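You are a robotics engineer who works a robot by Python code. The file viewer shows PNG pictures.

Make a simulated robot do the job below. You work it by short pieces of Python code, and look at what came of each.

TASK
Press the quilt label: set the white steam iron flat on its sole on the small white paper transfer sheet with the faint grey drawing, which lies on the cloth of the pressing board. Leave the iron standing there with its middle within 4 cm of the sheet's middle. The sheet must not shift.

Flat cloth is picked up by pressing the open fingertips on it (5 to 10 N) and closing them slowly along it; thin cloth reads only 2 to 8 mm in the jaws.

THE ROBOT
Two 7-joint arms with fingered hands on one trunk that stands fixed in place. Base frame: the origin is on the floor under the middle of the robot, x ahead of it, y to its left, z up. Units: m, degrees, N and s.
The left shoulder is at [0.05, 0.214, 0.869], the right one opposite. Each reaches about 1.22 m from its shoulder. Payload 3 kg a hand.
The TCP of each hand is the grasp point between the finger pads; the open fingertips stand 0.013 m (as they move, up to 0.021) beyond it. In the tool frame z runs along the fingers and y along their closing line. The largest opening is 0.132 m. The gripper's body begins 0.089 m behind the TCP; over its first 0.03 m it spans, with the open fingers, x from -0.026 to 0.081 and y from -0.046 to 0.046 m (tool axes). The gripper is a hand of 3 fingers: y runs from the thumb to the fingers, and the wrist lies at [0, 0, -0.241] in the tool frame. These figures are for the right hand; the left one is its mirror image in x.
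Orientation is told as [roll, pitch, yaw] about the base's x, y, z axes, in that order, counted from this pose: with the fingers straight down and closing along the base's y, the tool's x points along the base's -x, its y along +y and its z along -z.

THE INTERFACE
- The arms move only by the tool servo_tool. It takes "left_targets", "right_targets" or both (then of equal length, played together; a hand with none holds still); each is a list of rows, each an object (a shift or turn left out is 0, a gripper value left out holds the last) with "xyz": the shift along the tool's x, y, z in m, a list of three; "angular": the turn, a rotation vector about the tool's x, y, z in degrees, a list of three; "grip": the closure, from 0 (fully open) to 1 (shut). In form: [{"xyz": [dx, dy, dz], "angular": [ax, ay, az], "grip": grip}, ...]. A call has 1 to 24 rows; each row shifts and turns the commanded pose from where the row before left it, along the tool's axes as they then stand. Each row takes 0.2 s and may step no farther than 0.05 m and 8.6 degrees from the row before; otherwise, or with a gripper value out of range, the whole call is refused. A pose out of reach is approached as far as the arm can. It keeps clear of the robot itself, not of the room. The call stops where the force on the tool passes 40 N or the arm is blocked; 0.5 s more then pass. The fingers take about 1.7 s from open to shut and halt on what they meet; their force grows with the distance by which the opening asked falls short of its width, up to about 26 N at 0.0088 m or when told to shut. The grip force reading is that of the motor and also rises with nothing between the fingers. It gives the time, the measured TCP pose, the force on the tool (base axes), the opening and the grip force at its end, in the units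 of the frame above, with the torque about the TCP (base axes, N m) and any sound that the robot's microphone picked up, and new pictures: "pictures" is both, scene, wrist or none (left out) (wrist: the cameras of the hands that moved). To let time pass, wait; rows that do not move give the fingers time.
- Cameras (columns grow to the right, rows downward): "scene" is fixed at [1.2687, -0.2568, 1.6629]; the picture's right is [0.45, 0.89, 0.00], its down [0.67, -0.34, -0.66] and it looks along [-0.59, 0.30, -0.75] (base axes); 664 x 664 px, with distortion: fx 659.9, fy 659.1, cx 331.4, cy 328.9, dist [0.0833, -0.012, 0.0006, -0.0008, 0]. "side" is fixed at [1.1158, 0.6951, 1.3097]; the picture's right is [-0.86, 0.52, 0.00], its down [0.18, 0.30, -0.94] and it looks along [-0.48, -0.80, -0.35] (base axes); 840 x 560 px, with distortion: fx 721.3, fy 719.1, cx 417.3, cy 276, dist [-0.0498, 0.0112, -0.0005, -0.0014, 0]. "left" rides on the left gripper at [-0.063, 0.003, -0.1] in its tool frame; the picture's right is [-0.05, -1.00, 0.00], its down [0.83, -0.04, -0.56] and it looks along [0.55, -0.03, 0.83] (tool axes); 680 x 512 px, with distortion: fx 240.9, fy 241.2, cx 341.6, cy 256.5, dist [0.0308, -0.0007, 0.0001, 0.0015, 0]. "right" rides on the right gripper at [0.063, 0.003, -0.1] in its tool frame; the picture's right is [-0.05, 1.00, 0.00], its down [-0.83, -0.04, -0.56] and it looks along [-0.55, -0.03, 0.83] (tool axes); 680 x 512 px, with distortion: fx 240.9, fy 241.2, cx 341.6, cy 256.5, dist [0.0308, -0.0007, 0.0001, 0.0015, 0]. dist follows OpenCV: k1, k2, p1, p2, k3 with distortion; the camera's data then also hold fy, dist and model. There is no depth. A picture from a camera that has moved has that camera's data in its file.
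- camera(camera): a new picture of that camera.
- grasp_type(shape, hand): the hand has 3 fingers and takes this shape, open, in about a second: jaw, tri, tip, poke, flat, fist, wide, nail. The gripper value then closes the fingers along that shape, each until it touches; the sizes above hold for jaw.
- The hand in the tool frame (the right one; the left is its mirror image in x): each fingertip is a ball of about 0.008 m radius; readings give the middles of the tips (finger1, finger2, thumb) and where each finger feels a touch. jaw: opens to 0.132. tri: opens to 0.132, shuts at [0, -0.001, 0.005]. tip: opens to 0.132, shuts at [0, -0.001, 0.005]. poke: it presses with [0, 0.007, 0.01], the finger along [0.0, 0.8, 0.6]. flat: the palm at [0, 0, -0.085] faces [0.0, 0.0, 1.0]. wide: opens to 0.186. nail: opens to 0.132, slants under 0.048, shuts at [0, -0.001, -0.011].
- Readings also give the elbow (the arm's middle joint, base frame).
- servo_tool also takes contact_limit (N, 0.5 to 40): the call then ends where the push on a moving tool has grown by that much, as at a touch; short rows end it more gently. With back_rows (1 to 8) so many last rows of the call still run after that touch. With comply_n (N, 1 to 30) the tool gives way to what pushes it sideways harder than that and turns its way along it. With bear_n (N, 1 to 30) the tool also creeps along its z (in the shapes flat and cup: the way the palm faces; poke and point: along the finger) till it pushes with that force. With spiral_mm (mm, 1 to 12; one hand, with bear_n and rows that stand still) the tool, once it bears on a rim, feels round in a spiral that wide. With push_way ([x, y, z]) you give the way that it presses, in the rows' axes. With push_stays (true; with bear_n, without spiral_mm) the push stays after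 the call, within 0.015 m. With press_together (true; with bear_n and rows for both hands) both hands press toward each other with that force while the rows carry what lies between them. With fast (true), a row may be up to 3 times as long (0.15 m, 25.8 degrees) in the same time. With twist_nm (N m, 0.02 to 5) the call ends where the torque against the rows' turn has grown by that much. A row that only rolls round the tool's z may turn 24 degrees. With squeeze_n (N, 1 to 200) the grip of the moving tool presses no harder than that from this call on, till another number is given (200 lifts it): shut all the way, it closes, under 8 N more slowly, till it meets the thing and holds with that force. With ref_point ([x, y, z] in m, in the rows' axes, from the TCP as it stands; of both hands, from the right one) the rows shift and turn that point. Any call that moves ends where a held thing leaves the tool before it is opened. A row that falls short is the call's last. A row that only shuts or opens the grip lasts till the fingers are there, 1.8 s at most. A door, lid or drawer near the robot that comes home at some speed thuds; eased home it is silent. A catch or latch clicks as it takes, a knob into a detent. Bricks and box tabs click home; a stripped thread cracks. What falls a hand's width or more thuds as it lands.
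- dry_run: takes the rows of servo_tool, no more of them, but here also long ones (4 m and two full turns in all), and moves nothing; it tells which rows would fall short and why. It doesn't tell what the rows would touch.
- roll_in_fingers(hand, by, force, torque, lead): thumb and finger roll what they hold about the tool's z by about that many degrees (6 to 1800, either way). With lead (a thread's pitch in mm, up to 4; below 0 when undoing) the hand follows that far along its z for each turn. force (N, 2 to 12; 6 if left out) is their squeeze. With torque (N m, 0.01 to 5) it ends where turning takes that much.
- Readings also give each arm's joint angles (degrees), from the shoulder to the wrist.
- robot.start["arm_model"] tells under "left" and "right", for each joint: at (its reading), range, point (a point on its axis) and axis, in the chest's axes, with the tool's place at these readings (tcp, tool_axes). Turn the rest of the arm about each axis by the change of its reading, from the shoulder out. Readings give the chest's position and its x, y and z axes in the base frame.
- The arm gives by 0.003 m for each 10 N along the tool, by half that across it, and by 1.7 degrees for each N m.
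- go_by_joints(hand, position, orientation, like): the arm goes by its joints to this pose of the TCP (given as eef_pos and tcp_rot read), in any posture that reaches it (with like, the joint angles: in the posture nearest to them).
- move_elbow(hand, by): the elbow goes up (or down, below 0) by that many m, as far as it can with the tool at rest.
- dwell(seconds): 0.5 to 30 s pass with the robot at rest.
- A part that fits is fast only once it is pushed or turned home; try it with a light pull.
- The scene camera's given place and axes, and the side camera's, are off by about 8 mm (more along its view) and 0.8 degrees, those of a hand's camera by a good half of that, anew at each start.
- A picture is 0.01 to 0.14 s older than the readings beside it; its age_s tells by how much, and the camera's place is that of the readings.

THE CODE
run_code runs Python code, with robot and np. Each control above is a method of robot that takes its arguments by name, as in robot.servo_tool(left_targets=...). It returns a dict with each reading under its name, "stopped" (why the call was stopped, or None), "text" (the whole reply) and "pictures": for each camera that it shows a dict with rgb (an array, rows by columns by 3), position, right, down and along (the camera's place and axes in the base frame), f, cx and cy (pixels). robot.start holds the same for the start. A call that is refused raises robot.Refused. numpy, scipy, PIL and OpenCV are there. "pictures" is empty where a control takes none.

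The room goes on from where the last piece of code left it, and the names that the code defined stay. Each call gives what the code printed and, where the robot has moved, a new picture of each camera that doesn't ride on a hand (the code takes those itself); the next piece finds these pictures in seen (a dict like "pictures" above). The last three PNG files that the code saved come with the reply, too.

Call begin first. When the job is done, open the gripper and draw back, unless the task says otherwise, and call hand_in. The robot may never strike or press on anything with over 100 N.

Request:
begin()

```text
The code runs in /workdir/runs/start0.
time: 0.0
left_eef_pos: [0.4862, 0.2196, 1.1577]
left_tcp_rot: [-0.1, 0.0, 0.0]
left_ft_force: [0.6, -1.3, 0.2]
left_torque: [0.0, 0.02, 0.04]
left_finger_gap: 0.1319
left_finger_force: 0.0
left_shape: jaw
left_fingertips: [[-0.012, 0.0741, 0.0055], [0.0116, 0.0745, 0.0049], [-0.0002, -0.0748, 0.004]]
left_joint angles: [4.4, 2.0, -2.4, 19.7, 4.8, 31.8, 86.5]
left_elbow: [0.2396, 0.2037, 1.4834]
right_eef_pos: [0.6169, -0.2777, 1.0865]
right_tcp_rot: [0.0, -0.1, 0.0]
right_ft_force: [-0.2, 0.4, -1.0]
right_torque: [0.0, -0.04, -0.03]
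right_finger_gap: 0.1319
right_finger_force: 0.0
right_shape: jaw
right_fingertips: [[0.0119, 0.0746, 0.0052], [-0.0125, 0.0741, 0.0051], [0.0001, -0.075, 0.0049]]
right_joint angles: [-5.7, 8.7, 8.1, 14.9, -14.5, 31.1, -92.5]
right_elbow: [0.3715, -0.2678, 1.4188]
chest position: [0.0009, 0.0001, 0.9532]
chest axes: [[1.0, 0.0, 0.0], [0.0, 1.0, 0.0], [0.0, 0.0, 1.0]]
at 0 s; pictures: scene, side
```

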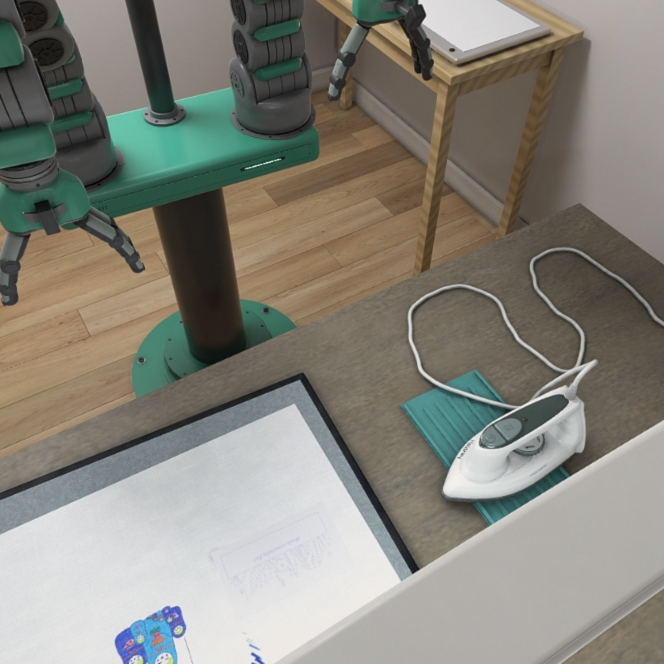

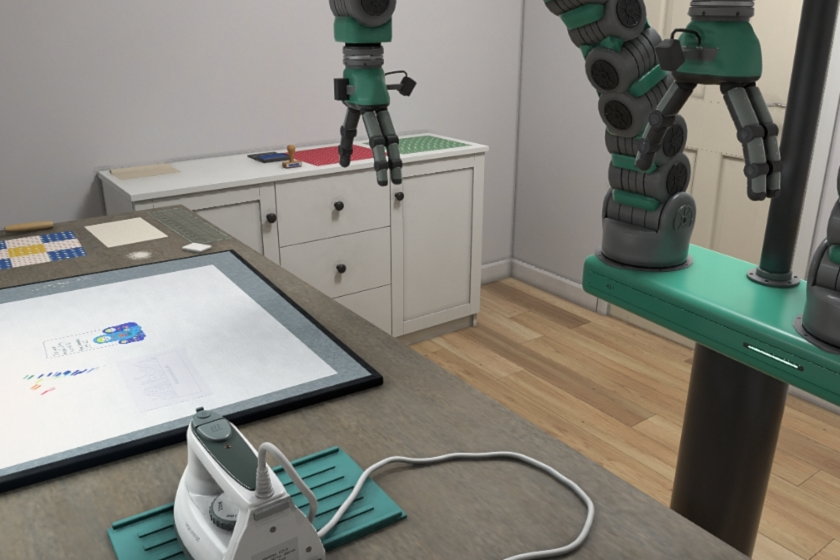

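```python
from PIL import Image
import cv2
print(robot.start.keys())
for k,v in robot.start['pictures'].items():
    print(k,{a:(b if a!='rgb' else b.shape) for a,b in v.items()})
print(robot.start['arm_model'])
P={}
for c in ['left','right']:
    r=robot.camera(camera=c)
    print(r['text'])
    P[c]=r['pictures'][c]
    print({a:(b if a!='rgb' else b.shape) for a,b in P[c].items()})
    Image.fromarray(P[c]['rgb']).save(c+'.png')
s=robot.start['pictures']['scene']['rgb']
Image.fromarray(s[330:560,390:640]).resize((1000,920),Image.LANCZOS).save('z.png')
```

```text
dict_keys(['stopped', 'text', 'time', 'left_eef_pos', 'left_tcp_rot', 'left_ft_force', 'left_torque', 'left_finger_gap', 'left_finger_force', 'left_shape', 'left_fingertips', 'left_joint angles', 'left_elbow', 'right_eef_pos', 'right_tcp_rot', 'right_ft_force', 'right_torque', 'right_finger_gap', 'right_finger_force', 'right_shape', 'right_fingertips', 'right_joint angles', 'right_elbow', 'chest position', 'chest axes', 'pictures', 'arm_model'])
scene {'position': array([ 1.2687, -0.2568,  1.6629]), 'right': array([0.4488, 0.8936, 0.    ]), 'down': array([ 0.6697, -0.3364, -0.6621]), 'along': array([-0.5916,  0.2972, -0.7495]), 'f': 659.9, 'cx': 331.4, 'cy': 328.9, 'fy': 659.1, 'dist': array([ 0.0833, -0.012 ,  0.0006, -0.0008,  0.    ]), 'model': 'radial', 'age_s': 0.024, 'rgb': (664, 664, 3)}
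right {'position': array([ 0.5544, -0.2759,  1.1856]), 'right': array([ 5.140e-02,  9.987e-01, -2.000e-04]), 'down': array([ 0.8305, -0.0427,  0.5553]), 'along': array([ 0.5545, -0.0287, -0.8316]), 'f': 240.9, 'cx': 341.6, 'cy': 256.5, 'fy': 241.2, 'dist': array([ 0.0308, -0.0007,  0.0001,  0.0015,  0.    ]), 'model': 'radial', 'age_s': 0.024, 'rgb': (512, 680, 3)}
left {'position': array([0.5498, 0.2233, 1.2575]), 'right': array([ 5.140e-02, -9.987e-01,  3.000e-04]), 'down': array([-0.8303, -0.0426,  0.5556]), 'along': array([-0.5548, -0.0288, -0.8314]), 'f': 240.9, 'cx': 341.6, 'cy': 256.5, 'fy': 241.2, 'dist': array([ 0.0308, -0.0007,  0.0001,  0.0015,  0.    ]), 'model': 'radial', 'age_s': 0.036, 'rgb': (512, 680, 3)}
side {'position': array([1.1158, 0.6951, 1.3097]), 'right': array([-0.8569,  0.5155,  0.    ]), 'down': array([ 0.1796,  0.2985, -0.9373]), 'along': array([-0.4832, -0.8032, -0.3484]), 'f': 721.3, 'cx': 417.3, 'cy': 276.0, 'fy': 719.1, 'dist': array([-0.0498,  0.0112, -0.0005, -0.0014,  0.    ]), 'model': 'radial', 'age_s': 0.05, 'rgb': (560, 840, 3)}
{'left': {'at': [4.45, 1.99, -2.38, 19.67, 4.75, 31.78, 86.49], 'range': [[-141.0, 141.0], [-24.0, 37.0], [-36.0, 36.0], [-17.0, 37.0], [-164.0, 164.0], [-39.0, 39.0], [-172.0, 172.0]], 'point': [[0.05, 0.2137, -0.085], [0.0579, 0.2144, 0.1513], [0.0738, 0.2124, 0.3019], [0.238, 0.2049, 0.5301], [0.3133, 0.2095, 0.5371], [0.4858, 0.2201, 0.445], [0.4858, 0.2201, 0.385]], 'axis': [[0.0, 0.0, 1.0], [-0.2325, 2.991, 0.0], [-1.9832, -0.1542, 0.2081], [-0.2746, 3.9769, 0.3298], [-0.9938, -0.0609, -0.0927], [-0.1836, 2.9944, 0.0], [0.0003, 0.0, 1.0]], 'slides': [False, False, False, False, False, False, False], 'tcp': [0.4857, 0.22, 0.2036], 'tool_axes': [[-1.0, 0.0, 0.0003], [0.0, 1.0, 0.0], [-0.0003, 0.0, -1.0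]]}, 'right': {'at': [-5.67, 8.73, 8.06, 14.85, -14.46, 31.13, -92.48], 'range': [[-141.0, 141.0], [-24.0, 37.0], [-36.0, 36.0], [-17.0, 37.0], [-164.0, 164.0], [-39.0, 39.0], [-172.0, 172.0]], 'point': [[0.05, -0.2138, -0.085], [0.0841, -0.2104, 0.1472], [0.1513, -0.2144, 0.2824], [0.3704, -0.2676, 0.4656], [0.446, -0.2709, 0.47], [0.6174, -0.2783, 0.3737], [0.6173, -0.2783, 0.3137]], 'axis': [[0.0, 0.0, -1.0], [-0.2962, 2.9853, 0.0], [1.7859, 0.1772, -0.8826], [0.1084, 3.8723, 0.9968], [0.9973, -0.0431, 0.0589], [0.1295, 2.9972, -0.0004], [0.0, -0.0001, -1.0]], 'slides': [False, False, False, False, False, False, False], 'tcp': [0.6173, -0.2783, 0.1324], 'tool_axes': [[-1.0, 0.0, 0.0], [0.0, 1.0, -0.0001], [0.0, -0.0001, -1.0]]}}
taken
{'position': array([0.5498, 0.2233, 1.2575]), 'right': array([ 5.140e-02, -9.987e-01,  3.000e-04]), 'down': array([-0.8303, -0.0426,  0.5556]), 'along': array([-0.5548, -0.0288, -0.8314]), 'f': 240.9, 'cx': 341.6, 'cy': 256.5, 'fy': 241.2, 'dist': array([ 0.0308, -0.0007,  0.0001,  0.0015,  0.    ]), 'model': 'radial', 'age_s': 0.036, 'rgb': (512, 680, 3)}
taken
{'position': array([ 0.5544, -0.2759,  1.1856]), 'right': array([ 5.140e-02,  9.987e-01, -2.000e-04]), 'down': array([ 0.8305, -0.0427,  0.5553]), 'along': array([ 0.5545, -0.0287, -0.8316]), 'f': 240.9, 'cx': 341.6, 'cy': 256.5, 'fy': 241.2, 'dist': array([ 0.0308, -0.0007,  0.0001,  0.0015,  0.    ]), 'model': 'radial', 'age_s': 0.024, 'rgb': (512, 680, 3)}
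at 0 s; pictures: left.png, right.png, z.png
```

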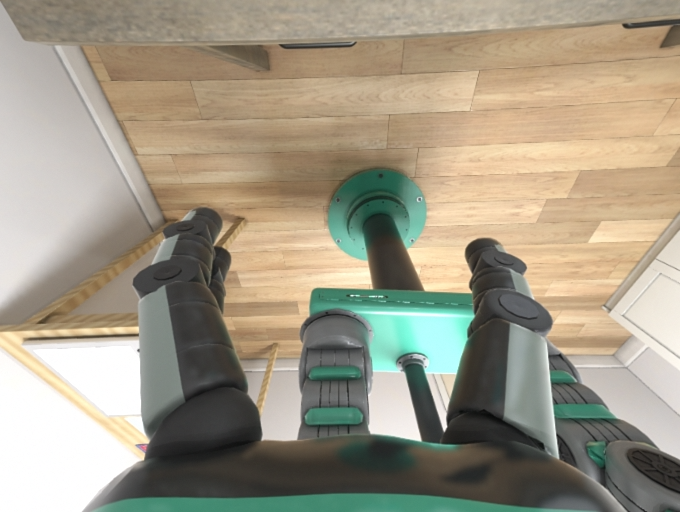

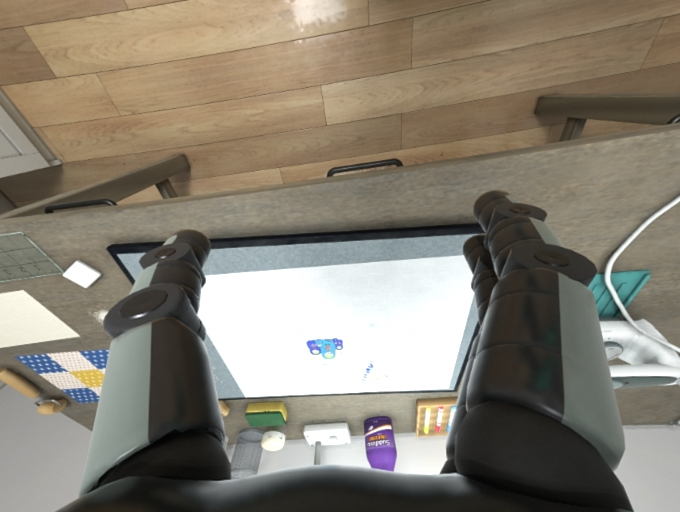

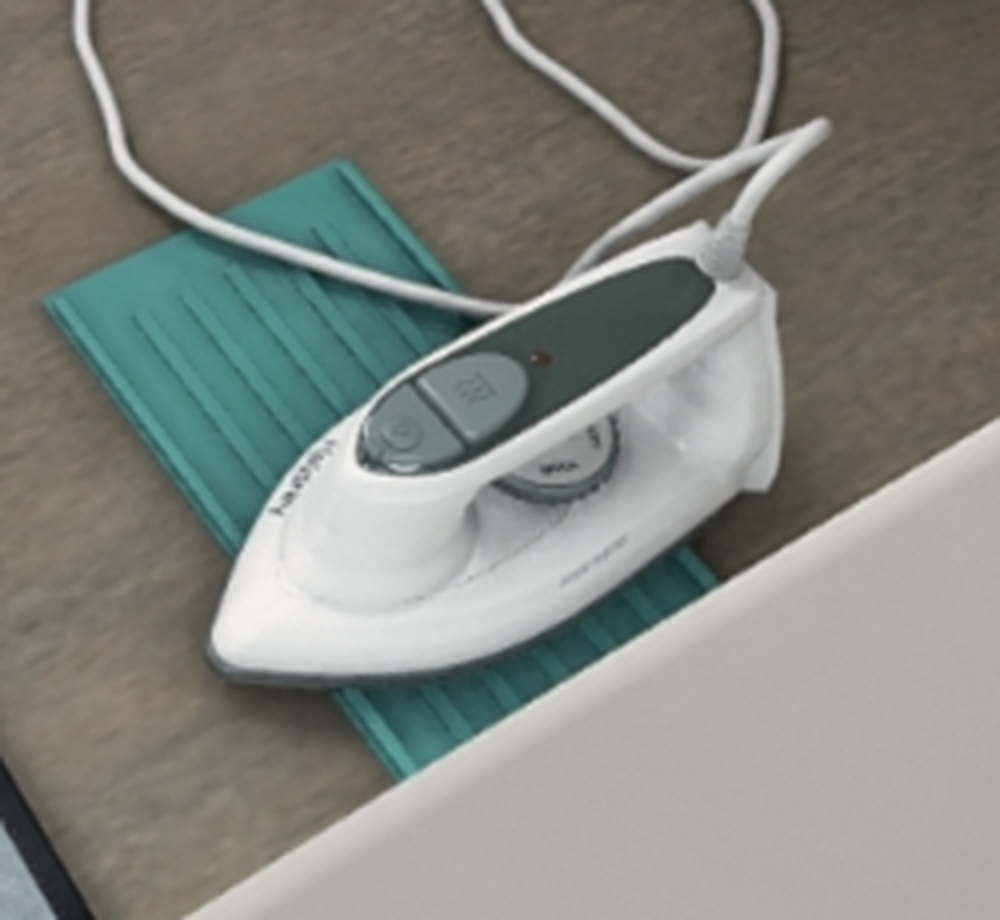

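```python
from scipy.spatial.transform import Rotation as Rot
S0=robot.start['pictures']
def K(c): return np.array([[c['f'],0,c['cx']],[0,c['fy'],c['cy']],[0,0,1]])
def Rc(c): return np.array([c['right'],c['down'],c['along']])
def ray(c,u,v):
    p=cv2.undistortPoints(np.array([[[u,v]]],float),K(c),np.array(c['dist'],float))[0,0]
    d=Rc(c).T@np.array([p[0],p[1],1.]); return np.array(c['position']),d/np.linalg.norm(d)
def onz(c,u,v,z):
    o,d=ray(c,u,v); return o+d*(z-o[2])/d[2]
def proj(c,X):
    X=np.atleast_2d(np.array(X,float)); Y=(X-c['position'])@Rc(c).T
    return cv2.projectPoints(Y,np.zeros(3),np.zeros(3),K(c),np.array(c['dist'],float))[0][:,0]
def tri(*obs):
    A=np.zeros((3,3));b=np.zeros(3);rs=[]
    for c,u,v in obs:
        o,d=ray(c,u,v);M=np.eye(3)-np.outer(d,d);A+=M;b+=M@o;rs.append((o,M))
    X=np.linalg.solve(A,b)
    return X.round(4),[round(float(np.linalg.norm(M@(X-o))),4) for o,M in rs]
def zoom(c,x0,y0,x1,y1,s,name,enh=None,grid=20):
    im=c['rgb'][y0:y1,x0:x1].astype(float)
    if enh: im=np.clip((im-enh[0])/(enh[1]-enh[0]),0,1)*255
    im=cv2.resize(im.astype(np.uint8),None,fx=s,fy=s,interpolation=cv2.INTER_CUBIC)
    if grid:
        for x in range((x0//grid+1)*grid,x1,grid):
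            X=int((x-x0+.5)*s);cv2.line(im,(X,0),(X,8),(255,0,0),1);cv2.putText(im,str(x),(X-12,20),0,0.4,(255,0,0),1)
        for y in range((y0//grid+1)*grid,y1,grid):
            Y=int((y-y0+.5)*s);cv2.line(im,(0,Y),(8,Y),(255,0,0),1);cv2.putText(im,str(y),(10,Y+4),0,0.4,(255,0,0),1)
    Image.fromarray(im).save(name)
sc,sd=S0['scene'],S0['side']
print('board corner',tri((sc,303,374),(sd,382,379)))
print('cloth corner',tri((sc,296,404),(sd,338,373)))
print('mat corner',tri((sc,401,406),(sd,339,447)))
print('mat corner2',tri((sc,475,370),(sd,406,515)))
print('cord top',tri((sc,596,361),(sd,266,445)))
print('cord base',tri((sc,571,392),(sd,264,492)))
print('car',tri((sc,150,635),(sd,120,333)))
zoom(sc,180,470,400,664,4,'a.png',enh=(170,240))
zoom(sd,0,300,260,440,4,'b.png',enh=(170,250))
zoom(sd,90,390,420,560,3,'c.png')
```

```text
board corner (array([ 0.7236, -0.0258,  0.8738]), [0.013, 0.013])
cloth corner (array([ 0.7704, -0.0585,  0.8792]), [0.0119, 0.0119])
mat corner (array([0.8341, 0.0789, 0.8681]), [0.0118, 0.0118])
mat corner2 (array([0.827 , 0.2125, 0.8668]), [0.0123, 0.0123])
cord top (array([0.9696, 0.2605, 1.0211]), [0.013, 0.013])
cord base (array([0.9687, 0.2421, 0.9674]), [0.013, 0.013])
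car (array([ 0.9833, -0.3263,  0.8811]), [0.0174, 0.0174])
at 0 s; pictures: a.png, b.png, c.png
```

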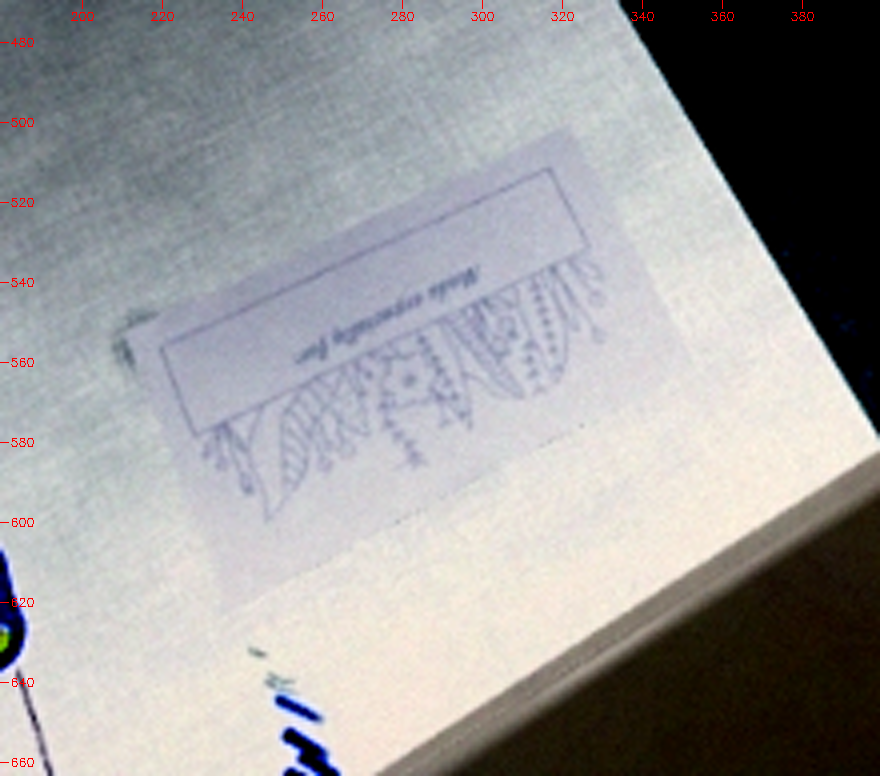

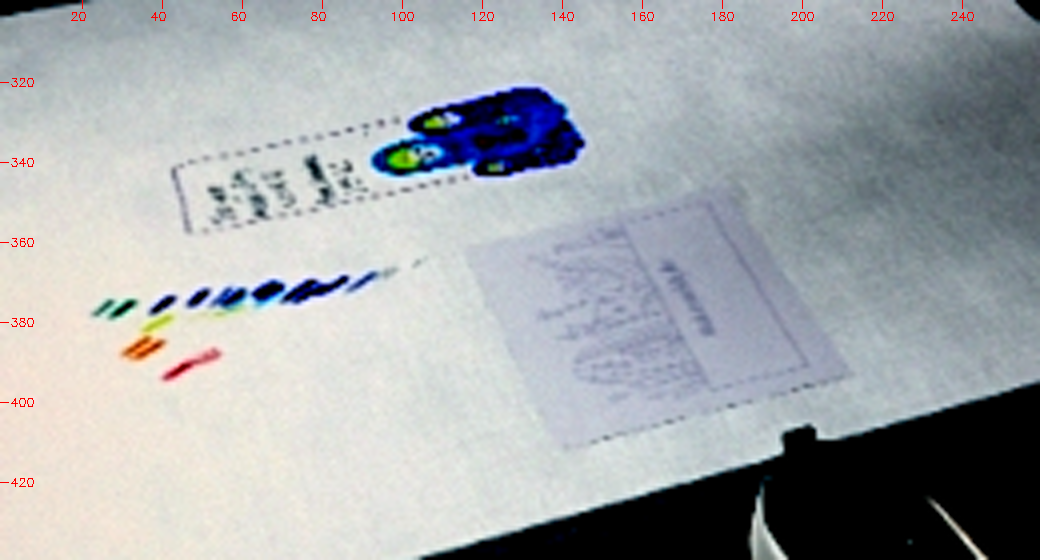

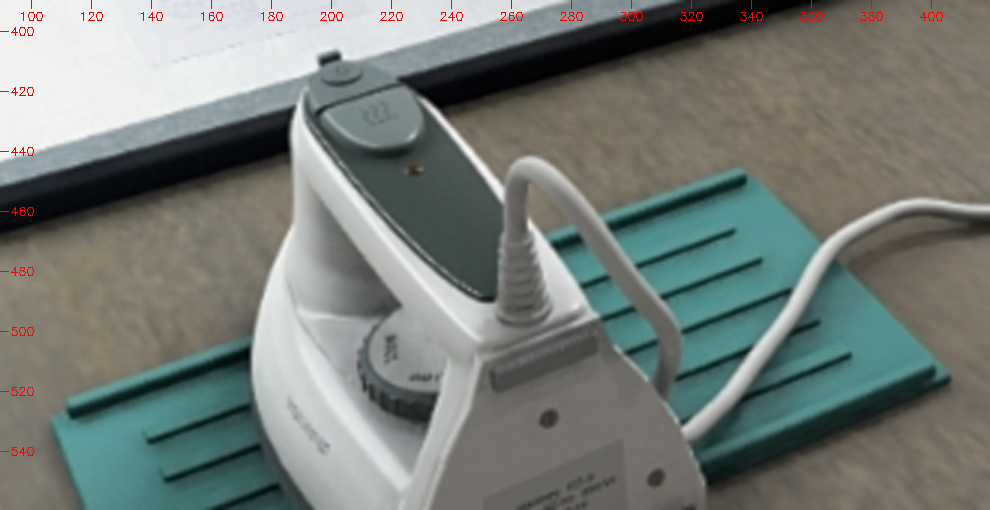

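```python
R0=np.diag([-1.,1,-1])
def Rof(rpy): return Rot.from_euler('xyz',rpy,degrees=True).as_matrix()@R0
def rpyof(R): return Rot.from_matrix(R@R0.T).as_euler('xyz',degrees=True)
last=dict(robot.start)
def pose(h): return np.array(last[h+'_eef_pos'],float),Rof(last[h+'_tcp_rot'])
def mkrows(p0,Ra,p1,Rb,step=0.04,ang=7,n=None,grip=None):
    rv=Rot.from_matrix(Ra.T@Rb).as_rotvec()
    if n is None: n=max(1,int(np.ceil(max(np.linalg.norm(p1-p0)/step,np.degrees(np.linalg.norm(rv))/ang))))
    rows=[];R=Ra.copy()
    for i in range(n):
        r={'xyz':(R.T@(p1-p0)/n).tolist(),'angular':np.degrees(rv/n).tolist()}
        if grip is not None: r['grip']=grip
        rows.append(r);R=R@Rot.from_rotvec(rv/n).as_matrix()
    return rows
def dry(h,p,rpy,n=1):
    p0,Ra=pose(h)
    return robot.dry_run(**{h+'_targets':mkrows(p0,Ra,np.array(p,float),Rof(rpy),n=n)})
for h,p,rpy in [('left',[.97,.17,.98],[0,0,90]),('left',[.97,.17,.98],[0,0,-90]),('left',[.93,-.13,.99],[0,0,-90]),('left',[.93,-.13,1.06],[0,0,-90]),('right',[.97,.17,.98],[0,0,90]),('right',[.97,.17,1.05],[0,0,-90]),('right',[.93,-.13,.99],[0,0,90])]:
    print(h,p,rpy,dry(h,p,rpy,4)['text'])
for z in (1.1,1.2,1.3,1.4,1.5): print(onz(sc,272,664,z),onz(sc,664,421,z))
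print(tri((sc,210,552),(sd,184,346)),tri((sc,322,501),(sd,211,393)),tri((sc,354,561),(sd,140,412)),tri((sc,237,622),(sd,116,361)))
```

```text
left [0.97, 0.17, 0.98] [0, 0, 90] left hand would fall short: row 3, 4 (row 3: joint 6 at its end (1 is at the shoulder); short by 0.082 m and 15.0 degrees; no clear posture reaches the last pose from here)
left fingertips at the last pose, as now bent (base frame): [[0.895, 0.183, 0.974], [0.895, 0.159, 0.974], [1.044, 0.171, 0.975]]
left [0.97, 0.17, 0.98] [0, 0, -90] left hand would fall short: row 3, 4 (row 3: joint 6 at its end (1 is at the shoulder); short by 0.082 m and 15.0 degrees; no clear posture reaches the last pose from here; it does with the tool turned by [0.0, -30.0, 0.0] degrees about the base axes)
left fingertips at the last pose, as now bent (base frame): [[1.043, 0.159, 0.974], [1.043, 0.183, 0.974], [0.894, 0.171, 0.976]]
left [0.93, -0.13, 0.99] [0, 0, -90] left hand would fall short: row 3, 4 (row 3: joint 6 at its end (1 is at the shoulder); short by 0.105 m and 16.0 degrees; no clear posture reaches the last pose from here)
left fingertips at the last pose, as now bent (base frame): [[1.004, -0.141, 0.984], [1.004, -0.117, 0.984], [0.855, -0.129, 0.985]]
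left [0.93, -0.13, 1.06] [0, 0, -90] left hand would fall short: row 3, 4 (row 3: joint 6 at its end (1 is at the shoulder); short by 0.142 m and 22.0 degrees; no clear posture reaches the last pose from here)
left fingertips at the last pose, as now bent (base frame): [[1.004, -0.141, 1.054], [1.004, -0.117, 1.054], [0.855, -0.129, 1.055]]
right [0.97, 0.17, 0.98] [0, 0, 90] right hand would fall short: row 2, 3, 4 (row 2: joint 6 at its end (1 is at the shoulder); short by 0.037 m and 6.0 degrees; no clear posture reaches the last pose from here)
right fingertips at the last pose, as now bent (base frame): [[0.896, 0.157, 0.974], [0.896, 0.181, 0.974], [1.045, 0.169, 0.975]]
right [0.97, 0.17, 1.05] [0, 0, -90] right hand would fall short: row 2, 3, 4 (row 2: joint 6 at its end (1 is at the shoulder); short by 0.071 m and 12.0 degrees; no clear posture reaches the last pose from here)
right fingertips at the last pose, as now bent (base frame): [[1.044, 0.181, 1.044], [1.044, 0.157, 1.044], [0.895, 0.169, 1.045]]
right [0.93, -0.13, 0.99] [0, 0, 90] right hand would fall short: row 3, 4 (row 3: joint 6 at its end (1 is at the shoulder); short by 0.079 m and 20.0 degrees; no clear posture reaches the last pose from here; it does with the tool turned by [0.0, -30.0, 0.0] degrees about the base axes)
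right fingertips at the last pose, as now bent (base frame): [[0.856, -0.143, 0.984], [0.856, -0.119, 0.984], [1.005, -0.131, 0.985]]
[ 1.113367   -0.23009612  1.1       ] [1.0822646  0.20738112 1.1       ]
[ 1.14096213 -0.2348401   1.2       ] [1.11538512 0.12491867 1.2       ]
[ 1.16855726 -0.23958409  1.3       ] [1.14850563 0.04245622 1.3       ]
[ 1.19615239 -0.24432807  1.4       ] [ 1.18162615 -0.04000622  1.4       ]
[ 1.22374753 -0.24907205  1.5       ] [ 1.21474667 -0.12246867  1.5       ]
(array([ 0.9191, -0.2385,  0.8784]), [0.0122, 0.0122]) (array([ 0.9228, -0.0899,  0.8791]), [0.0136, 0.0136]) (array([ 1.0071, -0.0883,  0.8775]), [0.0125, 0.0125]) (array([ 1.0083, -0.2375,  0.8782]), [0.0124, 0.0124])
at 0 s; pictures: scene, side
```

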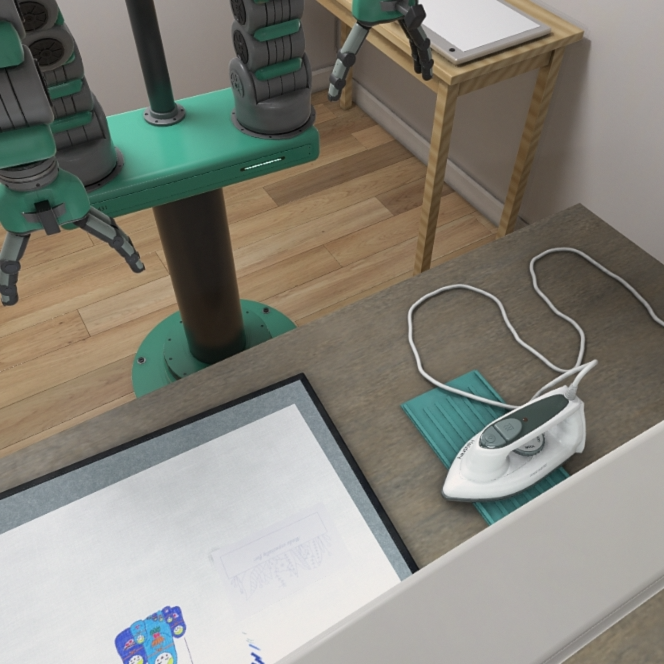

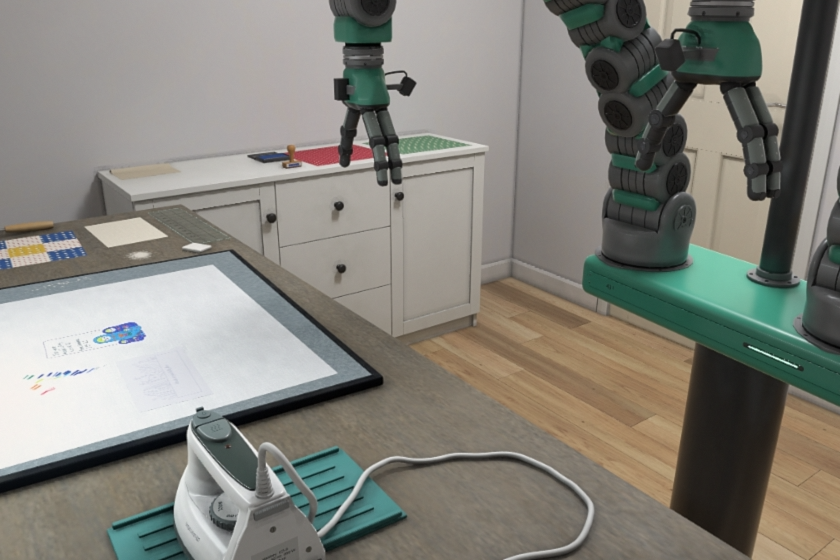

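```python
def Rt(tilt,yaw,az=0):
    # hand yawed by 'yaw' about vertical, then fingers tilted toward azimuth az
    ax=np.array([np.sin(np.radians(az)),-np.cos(np.radians(az)),0])
    return Rot.from_rotvec(ax*np.radians(tilt)).as_matrix()@Rof([0,0,yaw])
def dryR(h,p,R,n=6):
    p0,Ra=pose(h)
    return robot.dry_run(**{h+'_targets':mkrows(p0,Ra,np.array(p,float),R,n=n)})
r=dryR('left',[.97,.17,.98],Rt(30,-90));print(r.keys());print(r['text'])
for h in ('left','right'):
  for p in ([.97,.17,.97],[.97,.17,1.05],[.965,-.15,1.05],[.965,-.15,.98]):
    for yaw in (-90,90):
      out=[]
      for t in (20,25,30,35,40,45,50):
        tx=dryR(h,p,Rt(t,yaw))['text']
        ok='fall short' not in tx
        out.append((t,ok))
        if ok: break
      print(h,p,yaw,out[-1],'' if ok else tx[:170])
```

```text
dict_keys(['stopped', 'text', 'every row is in reach', 'left fingertips at the last pose, as now bent (base frame)', 'pictures'])
every row is in reach
left fingertips at the last pose, as now bent (base frame): [[1.036, 0.159, 1.012], [1.036, 0.183, 1.012], [0.907, 0.171, 0.939]]
left [0.97, 0.17, 0.97] -90 (30, True) 
left [0.97, 0.17, 0.97] 90 (35, True) 
left [0.97, 0.17, 1.05] -90 (35, True) 
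left [0.97, 0.17, 1.05] 90 (40, True) 
left [0.965, -0.15, 1.05] -90 (50, False) left hand would fall short: row 6 (row 6: the arm can't take that pose from this posture; short by 0.012 m and 2.0 degrees; no clear posture reaches the last pose from he
left [0.965, -0.15, 1.05] 90 (50, False) left hand would fall short: row 6 (row 6: joint 7 at its end (1 is at the shoulder); short by 0.094 m and 15.0 degrees; no clear posture reaches the last pose from here; 
left [0.965, -0.15, 0.98] -90 (50, True) 
left [0.965, -0.15, 0.98] 90 (50, False) left hand would fall short: row 6 (row 6: joint 7 at its end (1 is at the shoulder); short by 0.092 m and 15.0 degrees; another posture of the arm reaches the last pose)

right [0.97, 0.17, 0.97] -90 (50, True) 
right [0.97, 0.17, 0.97] 90 (50, True) 
right [0.97, 0.17, 1.05] -90 (50, False) right hand would fall short: row 6 (row 6: the arm can't take that pose from this posture; short by 0.025 m and 4.0 degrees; no clear posture reaches the last pose from h
right [0.97, 0.17, 1.05] 90 (50, False) right hand would fall short: row 6 (row 6: the arm can't take that pose from this posture; short by 0.043 m and 8.0 degrees; no clear posture reaches the last pose from h
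right [0.965, -0.15, 1.05] -90 (35, True) 
right [0.965, -0.15, 1.05] 90 (35, True) 
right [0.965, -0.15, 0.98] -90 (30, True) 
right [0.965, -0.15, 0.98] 90 (30, True)
at 0 s; pictures: scene, side
```

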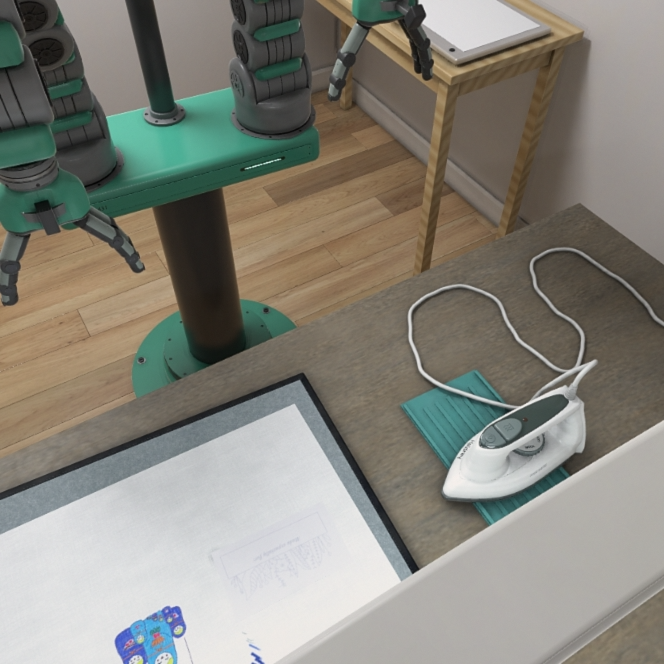

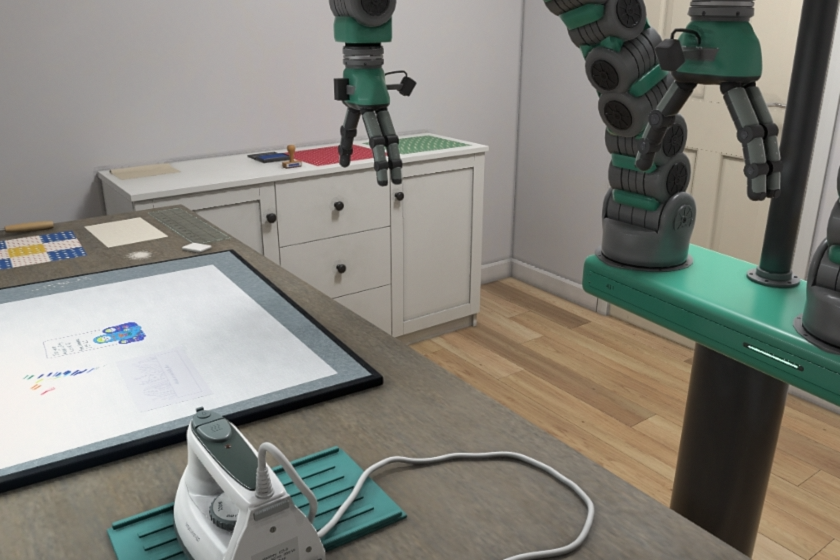

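```python
def show(r,h):
    print('stop',r['stopped'],'t',r.get('time'))
    for k in ('eef_pos','tcp_rot','ft_force','torque','finger_gap','finger_force','joint angles'):
        print(' ',k,r.get(h+'_'+k),end=';')
    print()
def upd(r):
    for k,v in r.items():
        if k!='pictures': last[k]=v
def move(h,p,R,step=0.035,ang=6,n=None,grip=None,check=True,quiet=False,**kw):
    p0,Ra=pose(h)
    rows=mkrows(p0,Ra,np.array(p,float),R,step,ang,n,grip)
    for i in range(0,len(rows),24):
        ch=rows[i:i+24]
        if check:
            d=robot.dry_run(**{h+'_targets':ch})
            if 'fall short' in d['text']:
                print('NOT MOVED',d['text']);return None
        r=robot.servo_tool(**{h+'_targets':ch},**kw);upd(r)
        if r['stopped']: print(r['text']);break
    if not quiet: show(r,h)
    return r
V={}
def snap(h,name,save=True):
    c=robot.camera(camera=h)['pictures'][h]
    if h in('left','right'): c['tcp'],c['R']=pose(h)
    V[name]=c
    if save: Image.fromarray(c['rgb']).resize((c['rgb'].shape[1]*3//2,c['rgb'].shape[0]*3//2),Image.LANCZOS).save(name+'.png')
    return c
move('left',[.78,.17,1.14],Rt(35,-90))
snap('left','L1')
```

```text
stop None t 3.6
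  eef_pos [0.7793, 0.1726, 1.1406];  tcp_rot [35.0, 0.2, -90.2];  ft_force [0.0, 0.0, -0.2];  torque [0.02, -0.01, -0.01];  finger_gap 0.1319;  finger_force 0.0;  joint angles [-10.5, 8.4, 4.3, 16.9, -13.0, 17.5, 9.0];
at 4 s; pictures: scene, side, L1.png
```

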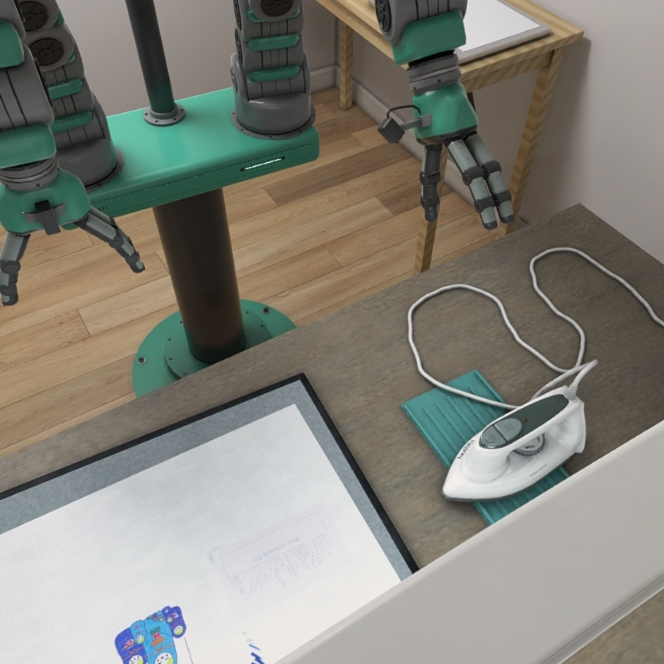

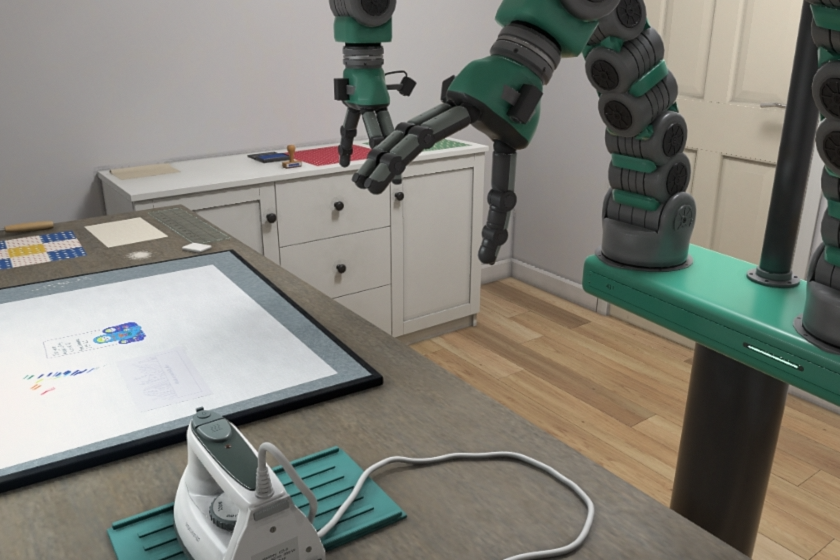

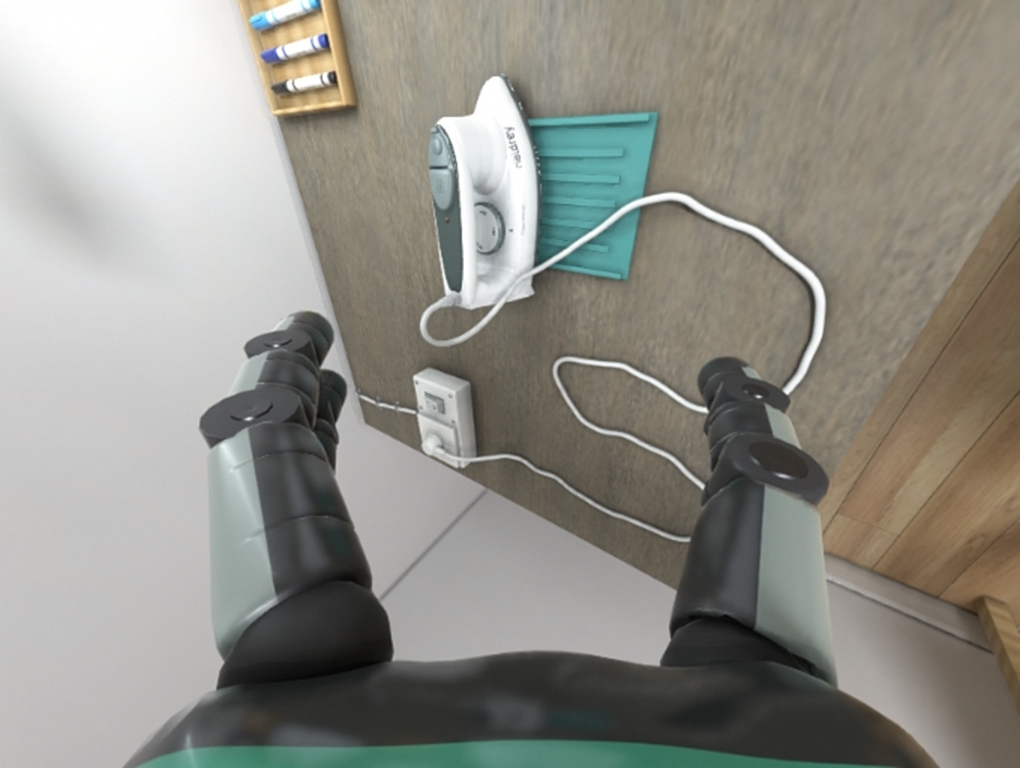

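```python
move('left',[.80,.15,1.01],Rt(72,-90))
snap('left','L2',False)
V['sc2']=snap('scene','sc2',False);V['sd2']=snap('side','sd2',False)
move('left',[.84,.15,1.10],Rt(50,-90))
move('left',[.92,.15,1.10],Rt(40,-90))
snap('left','L3',False)
V['sc3']=snap('scene','sc3',False);V['sd3']=snap('side','sd3',False)
zoom(V['L1'],230,30,470,260,4,'a.png')
zoom(V['L2'],200,0,520,320,3,'b.png')
zoom(V['L3'],200,0,520,320,3,'c.png')
```

```text
stop None t 5.6
  eef_pos [0.7997, 0.1471, 1.0097];  tcp_rot [72.1, -0.1, -90.0];  ft_force [0.5, 0.0, 0.2];  torque [0.02, 0.0, -0.01];  finger_gap 0.1319;  finger_force 0.1;  joint angles [-1.1, 8.7, -19.3, 30.8, 9.4, -13.1, 31.5];
stop None t 6.9
  eef_pos [0.8413, 0.1498, 1.1012];  tcp_rot [49.9, 0.0, -90.0];  ft_force [0.7, 0.7, -0.6];  torque [0.04, 0.04, 0.02];  finger_gap 0.132;  finger_force 0.1;  joint angles [-7.2, 9.3, 0.5, 20.4, -15.9, 7.1, 18.6];
stop None t 8.0
  eef_pos [0.9199, 0.1506, 1.0997];  tcp_rot [39.7, -0.2, -89.9];  ft_force [0.7, -0.8, 0.2];  torque [0.01, -0.01, -0.02];  finger_gap 0.132;  finger_force 0.1;  joint angles [-14.4, 16.2, 5.9, 8.8, -11.4, 18.6, 5.9];
at 8 s; pictures: scene, side, a.png, b.png, c.png
```

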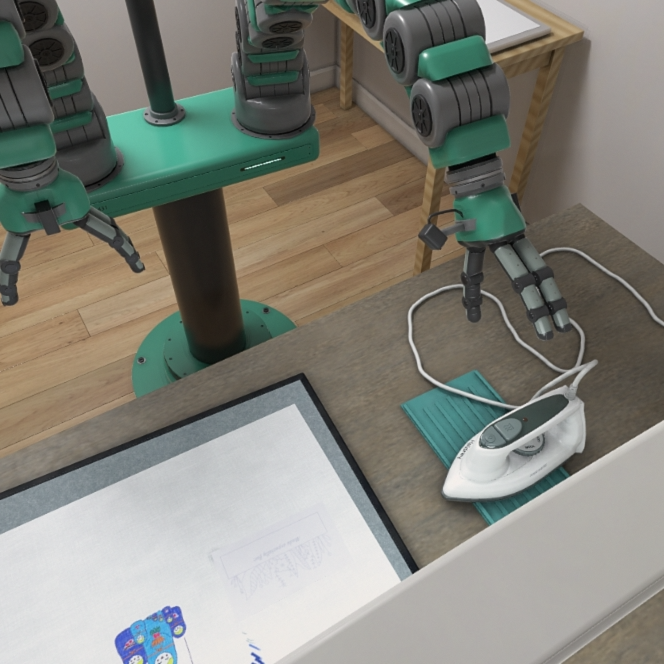

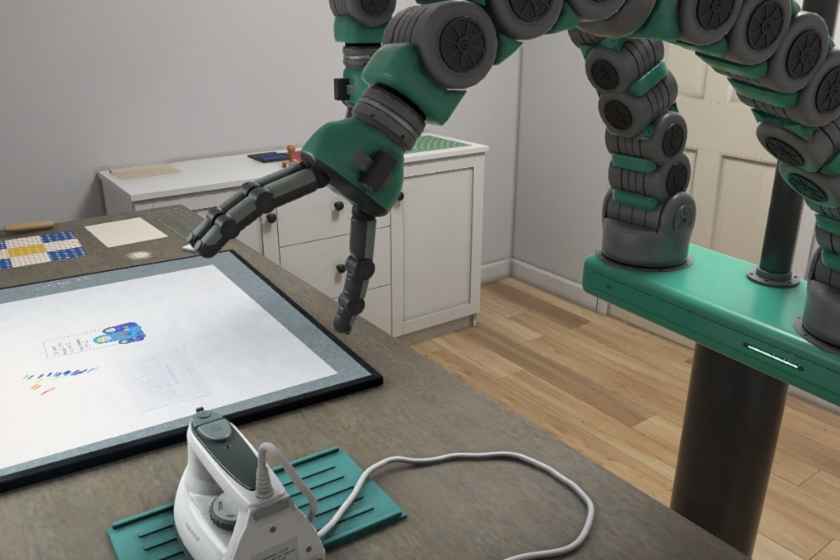

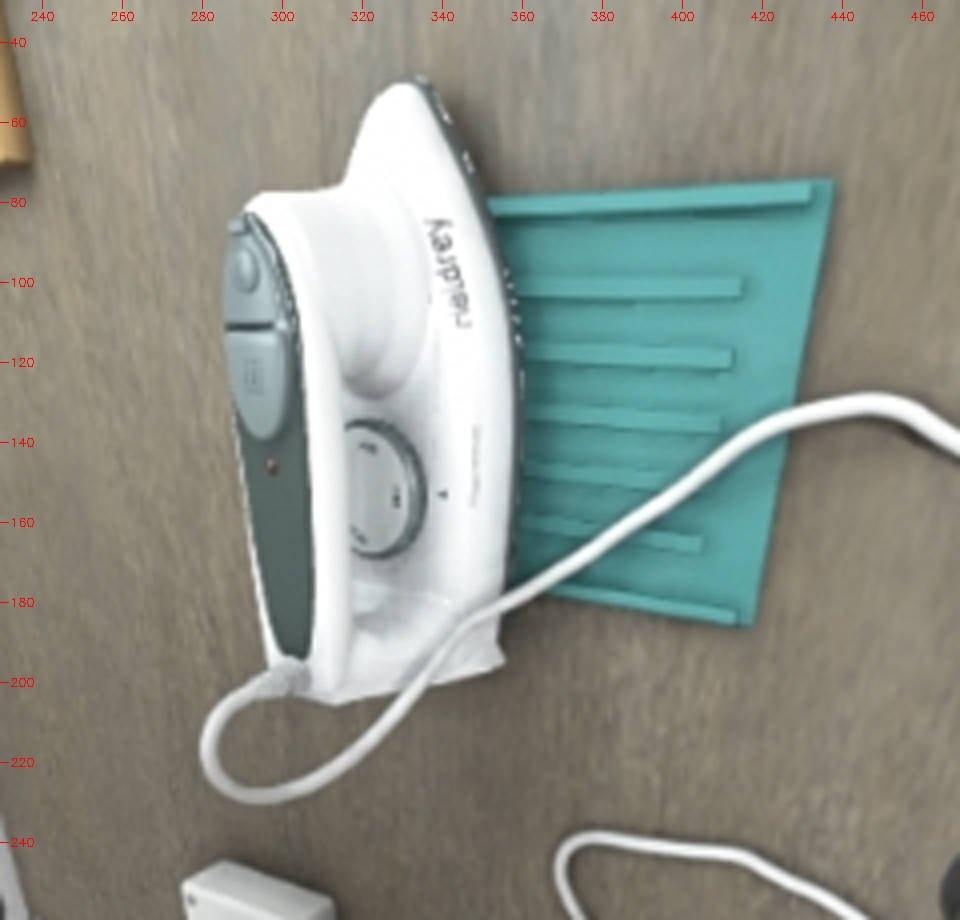

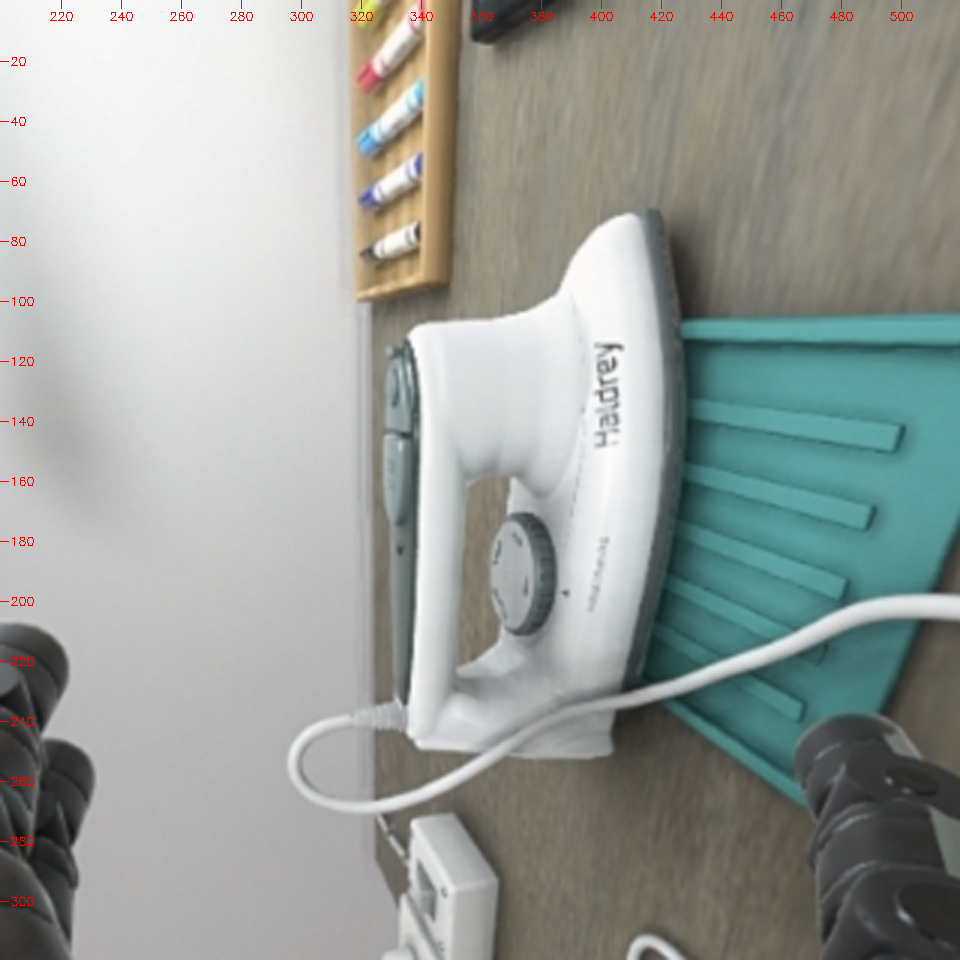

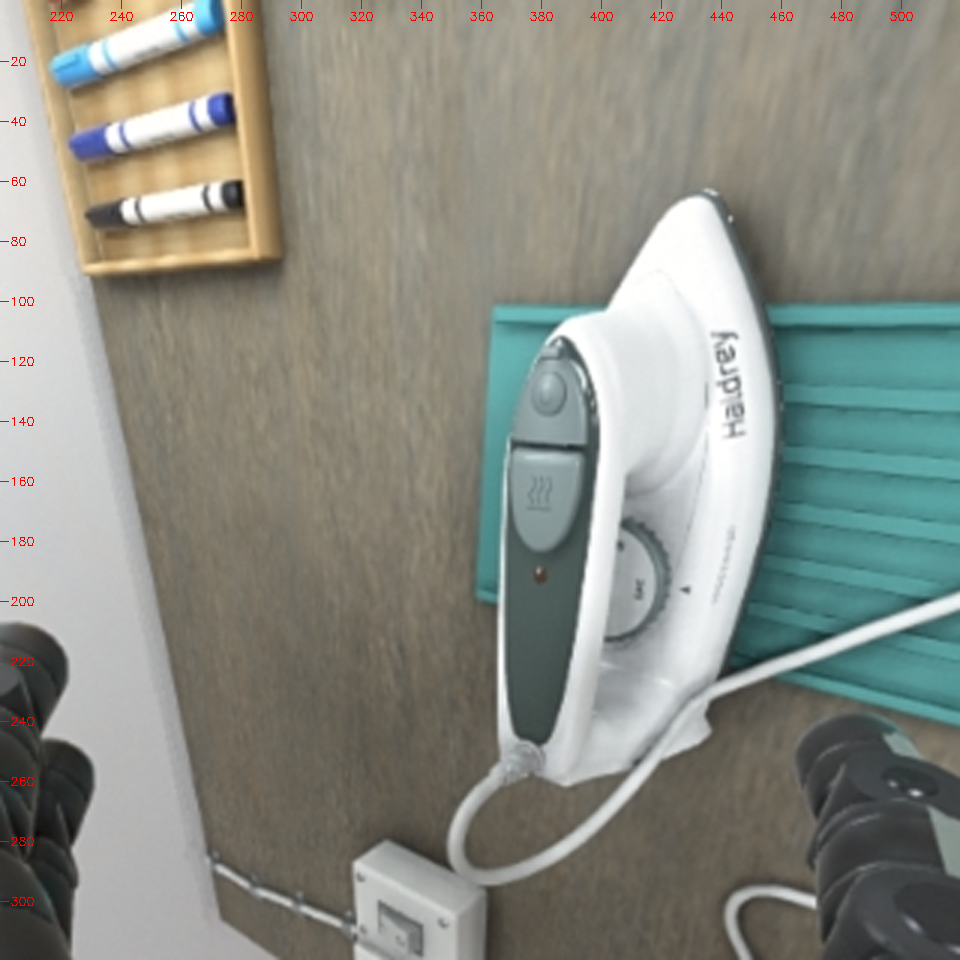

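```python
from scipy.optimize import least_squares
V['sc']=sc;V['sd']=sd
Z={'L1':(230,30,4),'L2':(200,0,3),'L3':(200,0,3),'sc':(390,330,4),'sd':(90,390,3)}
def zp(v,a,b): x0,y0,s=Z[v];return (x0+a/s-.5,y0+b/s-.5)
F={'led':{'L1':(272,466),'L2':(401,549),'L3':(540,574),'sc':(541,358),'sd':(414,170)},
'arrow':{'L1':(442,495),'L2':(566,593),'L3':(686,590)},
'tip':{'L1':(420,78),'L2':(655,210),'L3':(712,190),'sc':(210,662)},
'nub':{'L1':(237,228),'L2':(390,352),'L3':(552,350),'sd':(330,55)},
'heel':{'L1':(505,661),'L2':(612,752),'L3':(710,735)},
'heeltop':{'L1':(335,704),'L3':(567,785),'L2':(420,748)},
'darkend':{'L1':(293,657),'L3':(527,741)},
'btnend':{'L1':(264,440),'L2':(400,524),'L3':(541,551)},
'm1':{'L1':(835,179),'sc':(42,300),'sd':(745,168)},
'm2':{'L1':(752,627),'sc':(342,157),'sd':(951,379)},
'm3':{'L3':(494,306),'sd':(52,419)},
}
OBS={k:{v:zp(v,*p) for v,p in d.items()} for k,d in F.items()}
for k,d in OBS.items():
    o=[(V[v],*p) for v,p in d.items() if v[0]=='L']
    if len(o)>1: print(k,tri(*o))
OBS.update({'s1':{'sc':(210,552),'sd':(184,346)},'s2':{'sc':(322,501),'sd':(211,393)},'s3':{'sc':(354,561),'sd':(140,412)},'s4':{'sc':(237,622),'sd':(116,361)},'bc':{'sc':(303,374),'sd':(382,379)},'cc':{'sc':(296,404),'sd':(338,373)}})
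def grp(v): return 0 if v[0]=='L' else 1 if v[:2]=='sc' else 2 if v[:2]=='sd' else 3
CAL=np.zeros((4,6))
def cor(v,cal=None):
    c=dict(V[v]);x=(CAL if cal is None else cal)[grp(v)];R=Rc(c)
    c['position']=c['position']+R.T@x[:3]
    R2=Rot.from_rotvec(x[3:]).as_matrix()@R
    c['right'],c['down'],c['along']=R2
    return c
def BA():
    global CAL,PT
    names=list(OBS)
    X0=np.array([tri(*[(V[v],*p) for v,p in OBS[k].items()])[0] for k in names])
    sig=np.array([[.003]*3+[.006]*3,[.007]*3+[.012]*3,[.007]*3+[.012]*3,[.003]*3+[.006]*3])
    def res(x):
        cal=x[:24].reshape(4,6);X=x[24:].reshape(-1,3);r=list((cal/sig).ravel());cs={}
        for k,Xk in zip(names,X):
            for v,p in OBS[k].items():
                if v not in cs: cs[v]=cor(v,cal)
                r+=list((proj(cs[v],Xk)[0]-p)/1.0)
        return np.array(r)
    s=least_squares(res,np.r_[np.zeros(24),X0.ravel()],loss='soft_l1',x_scale=0.01)
    CAL=s.x[:24].reshape(4,6);PT=dict(zip(names,s.x[24:].reshape(-1,3)))
    print(CAL.round(4))
    for k in names: print(k,PT[k].round(4),{v:round(float(np.linalg.norm(proj(cor(v),PT[k])[0]-p)),1) for v,p in OBS[k].items()})
BA()
```

```text
led (array([0.9814, 0.1702, 0.9595]), [0.0006, 0.0003, 0.0009])
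arrow (array([0.9506, 0.1816, 0.9008]), [0.0013, 0.0007, 0.0006])
tip (array([0.9884, 0.06  , 0.8702]), [0.0001, 0.0006, 0.0007])
nub (array([0.9856, 0.1044, 0.9648]), [0.0009, 0.0002, 0.001])
heel (array([0.9317, 0.2479, 0.8764]), [0.0014, 0.0015, 0.0002])
heeltop (array([0.959 , 0.2506, 0.9545]), [0.0017, 0.0011, 0.0008])
darkend (array([0.9794, 0.2383, 0.9547]), [0.0006, 0.0006])
btnend (array([0.9827, 0.1619, 0.9603]), [0.0012, 0.0006, 0.0007])
[[-0.0019  0.0007 -0.0022 -0.0044  0.0003 -0.0045]
 [ 0.0063  0.0034  0.0012  0.0163 -0.007  -0.0011]
 [ 0.0001 -0.0016  0.0017  0.0041 -0.0069 -0.0008]
 [ 0.      0.      0.     -0.     -0.      0.    ]]
led [0.9817 0.1686 0.9616] {'L1': 0.2, 'L2': 0.4, 'L3': 0.7, 'sc': 0.3, 'sd': 0.3}
arrow [0.951  0.1801 0.9024] {'L1': 0.4, 'L2': 0.2, 'L3': 0.2}
tip [0.9888 0.0576 0.8708] {'L1': 0.4, 'L2': 1.3, 'L3': 0.2, 'sc': 0.7}
nub [0.9861 0.1025 0.9662] {'L1': 0.4, 'L2': 0.4, 'L3': 0.7, 'sd': 0.1}
heel [0.9323 0.2467 0.8781] {'L1': 0.4, 'L2': 0.6, 'L3': 0.4}
heeltop [0.9595 0.2489 0.9567] {'L1': 0.7, 'L3': 0.5, 'L2': 0.1}
darkend [0.9791 0.2357 0.9582] {'L1': 0.1, 'L3': 0.1}
btnend [0.983  0.1601 0.9621] {'L1': 0.8, 'L2': 0.4, 'L3': 0.4}
m1 [0.8411 0.0834 0.8641] {'L1': 0.7, 'sc': 0.2, 'sd': 0.6}
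m2 [0.835  0.2175 0.8613] {'L1': 1.2, 'sc': 0.7, 'sd': 0.2}
m3 [1.0811 0.0941 0.8621] {'L3': 0.0, 'sd': 0.0}
s1 [ 0.9237 -0.2345  0.8711] {'sc': 0.2, 'sd': 0.2}
s2 [ 0.9288 -0.0856  0.8727] {'sc': 0.9, 'sd': 0.8}
s3 [ 1.013  -0.0851  0.8719] {'sc': 0.1, 'sd': 0.1}
s4 [ 1.013  -0.2344  0.8717] {'sc': 0.0, 'sd': 0.0}
bc [ 0.7307 -0.0193  0.8667] {'sc': 0.1, 'sd': 0.1}
cc [ 0.7768 -0.0524  0.8723] {'sc': 0.7, 'sd': 0.5}
at 8 s; pictures: none, as the robot has not moved
```

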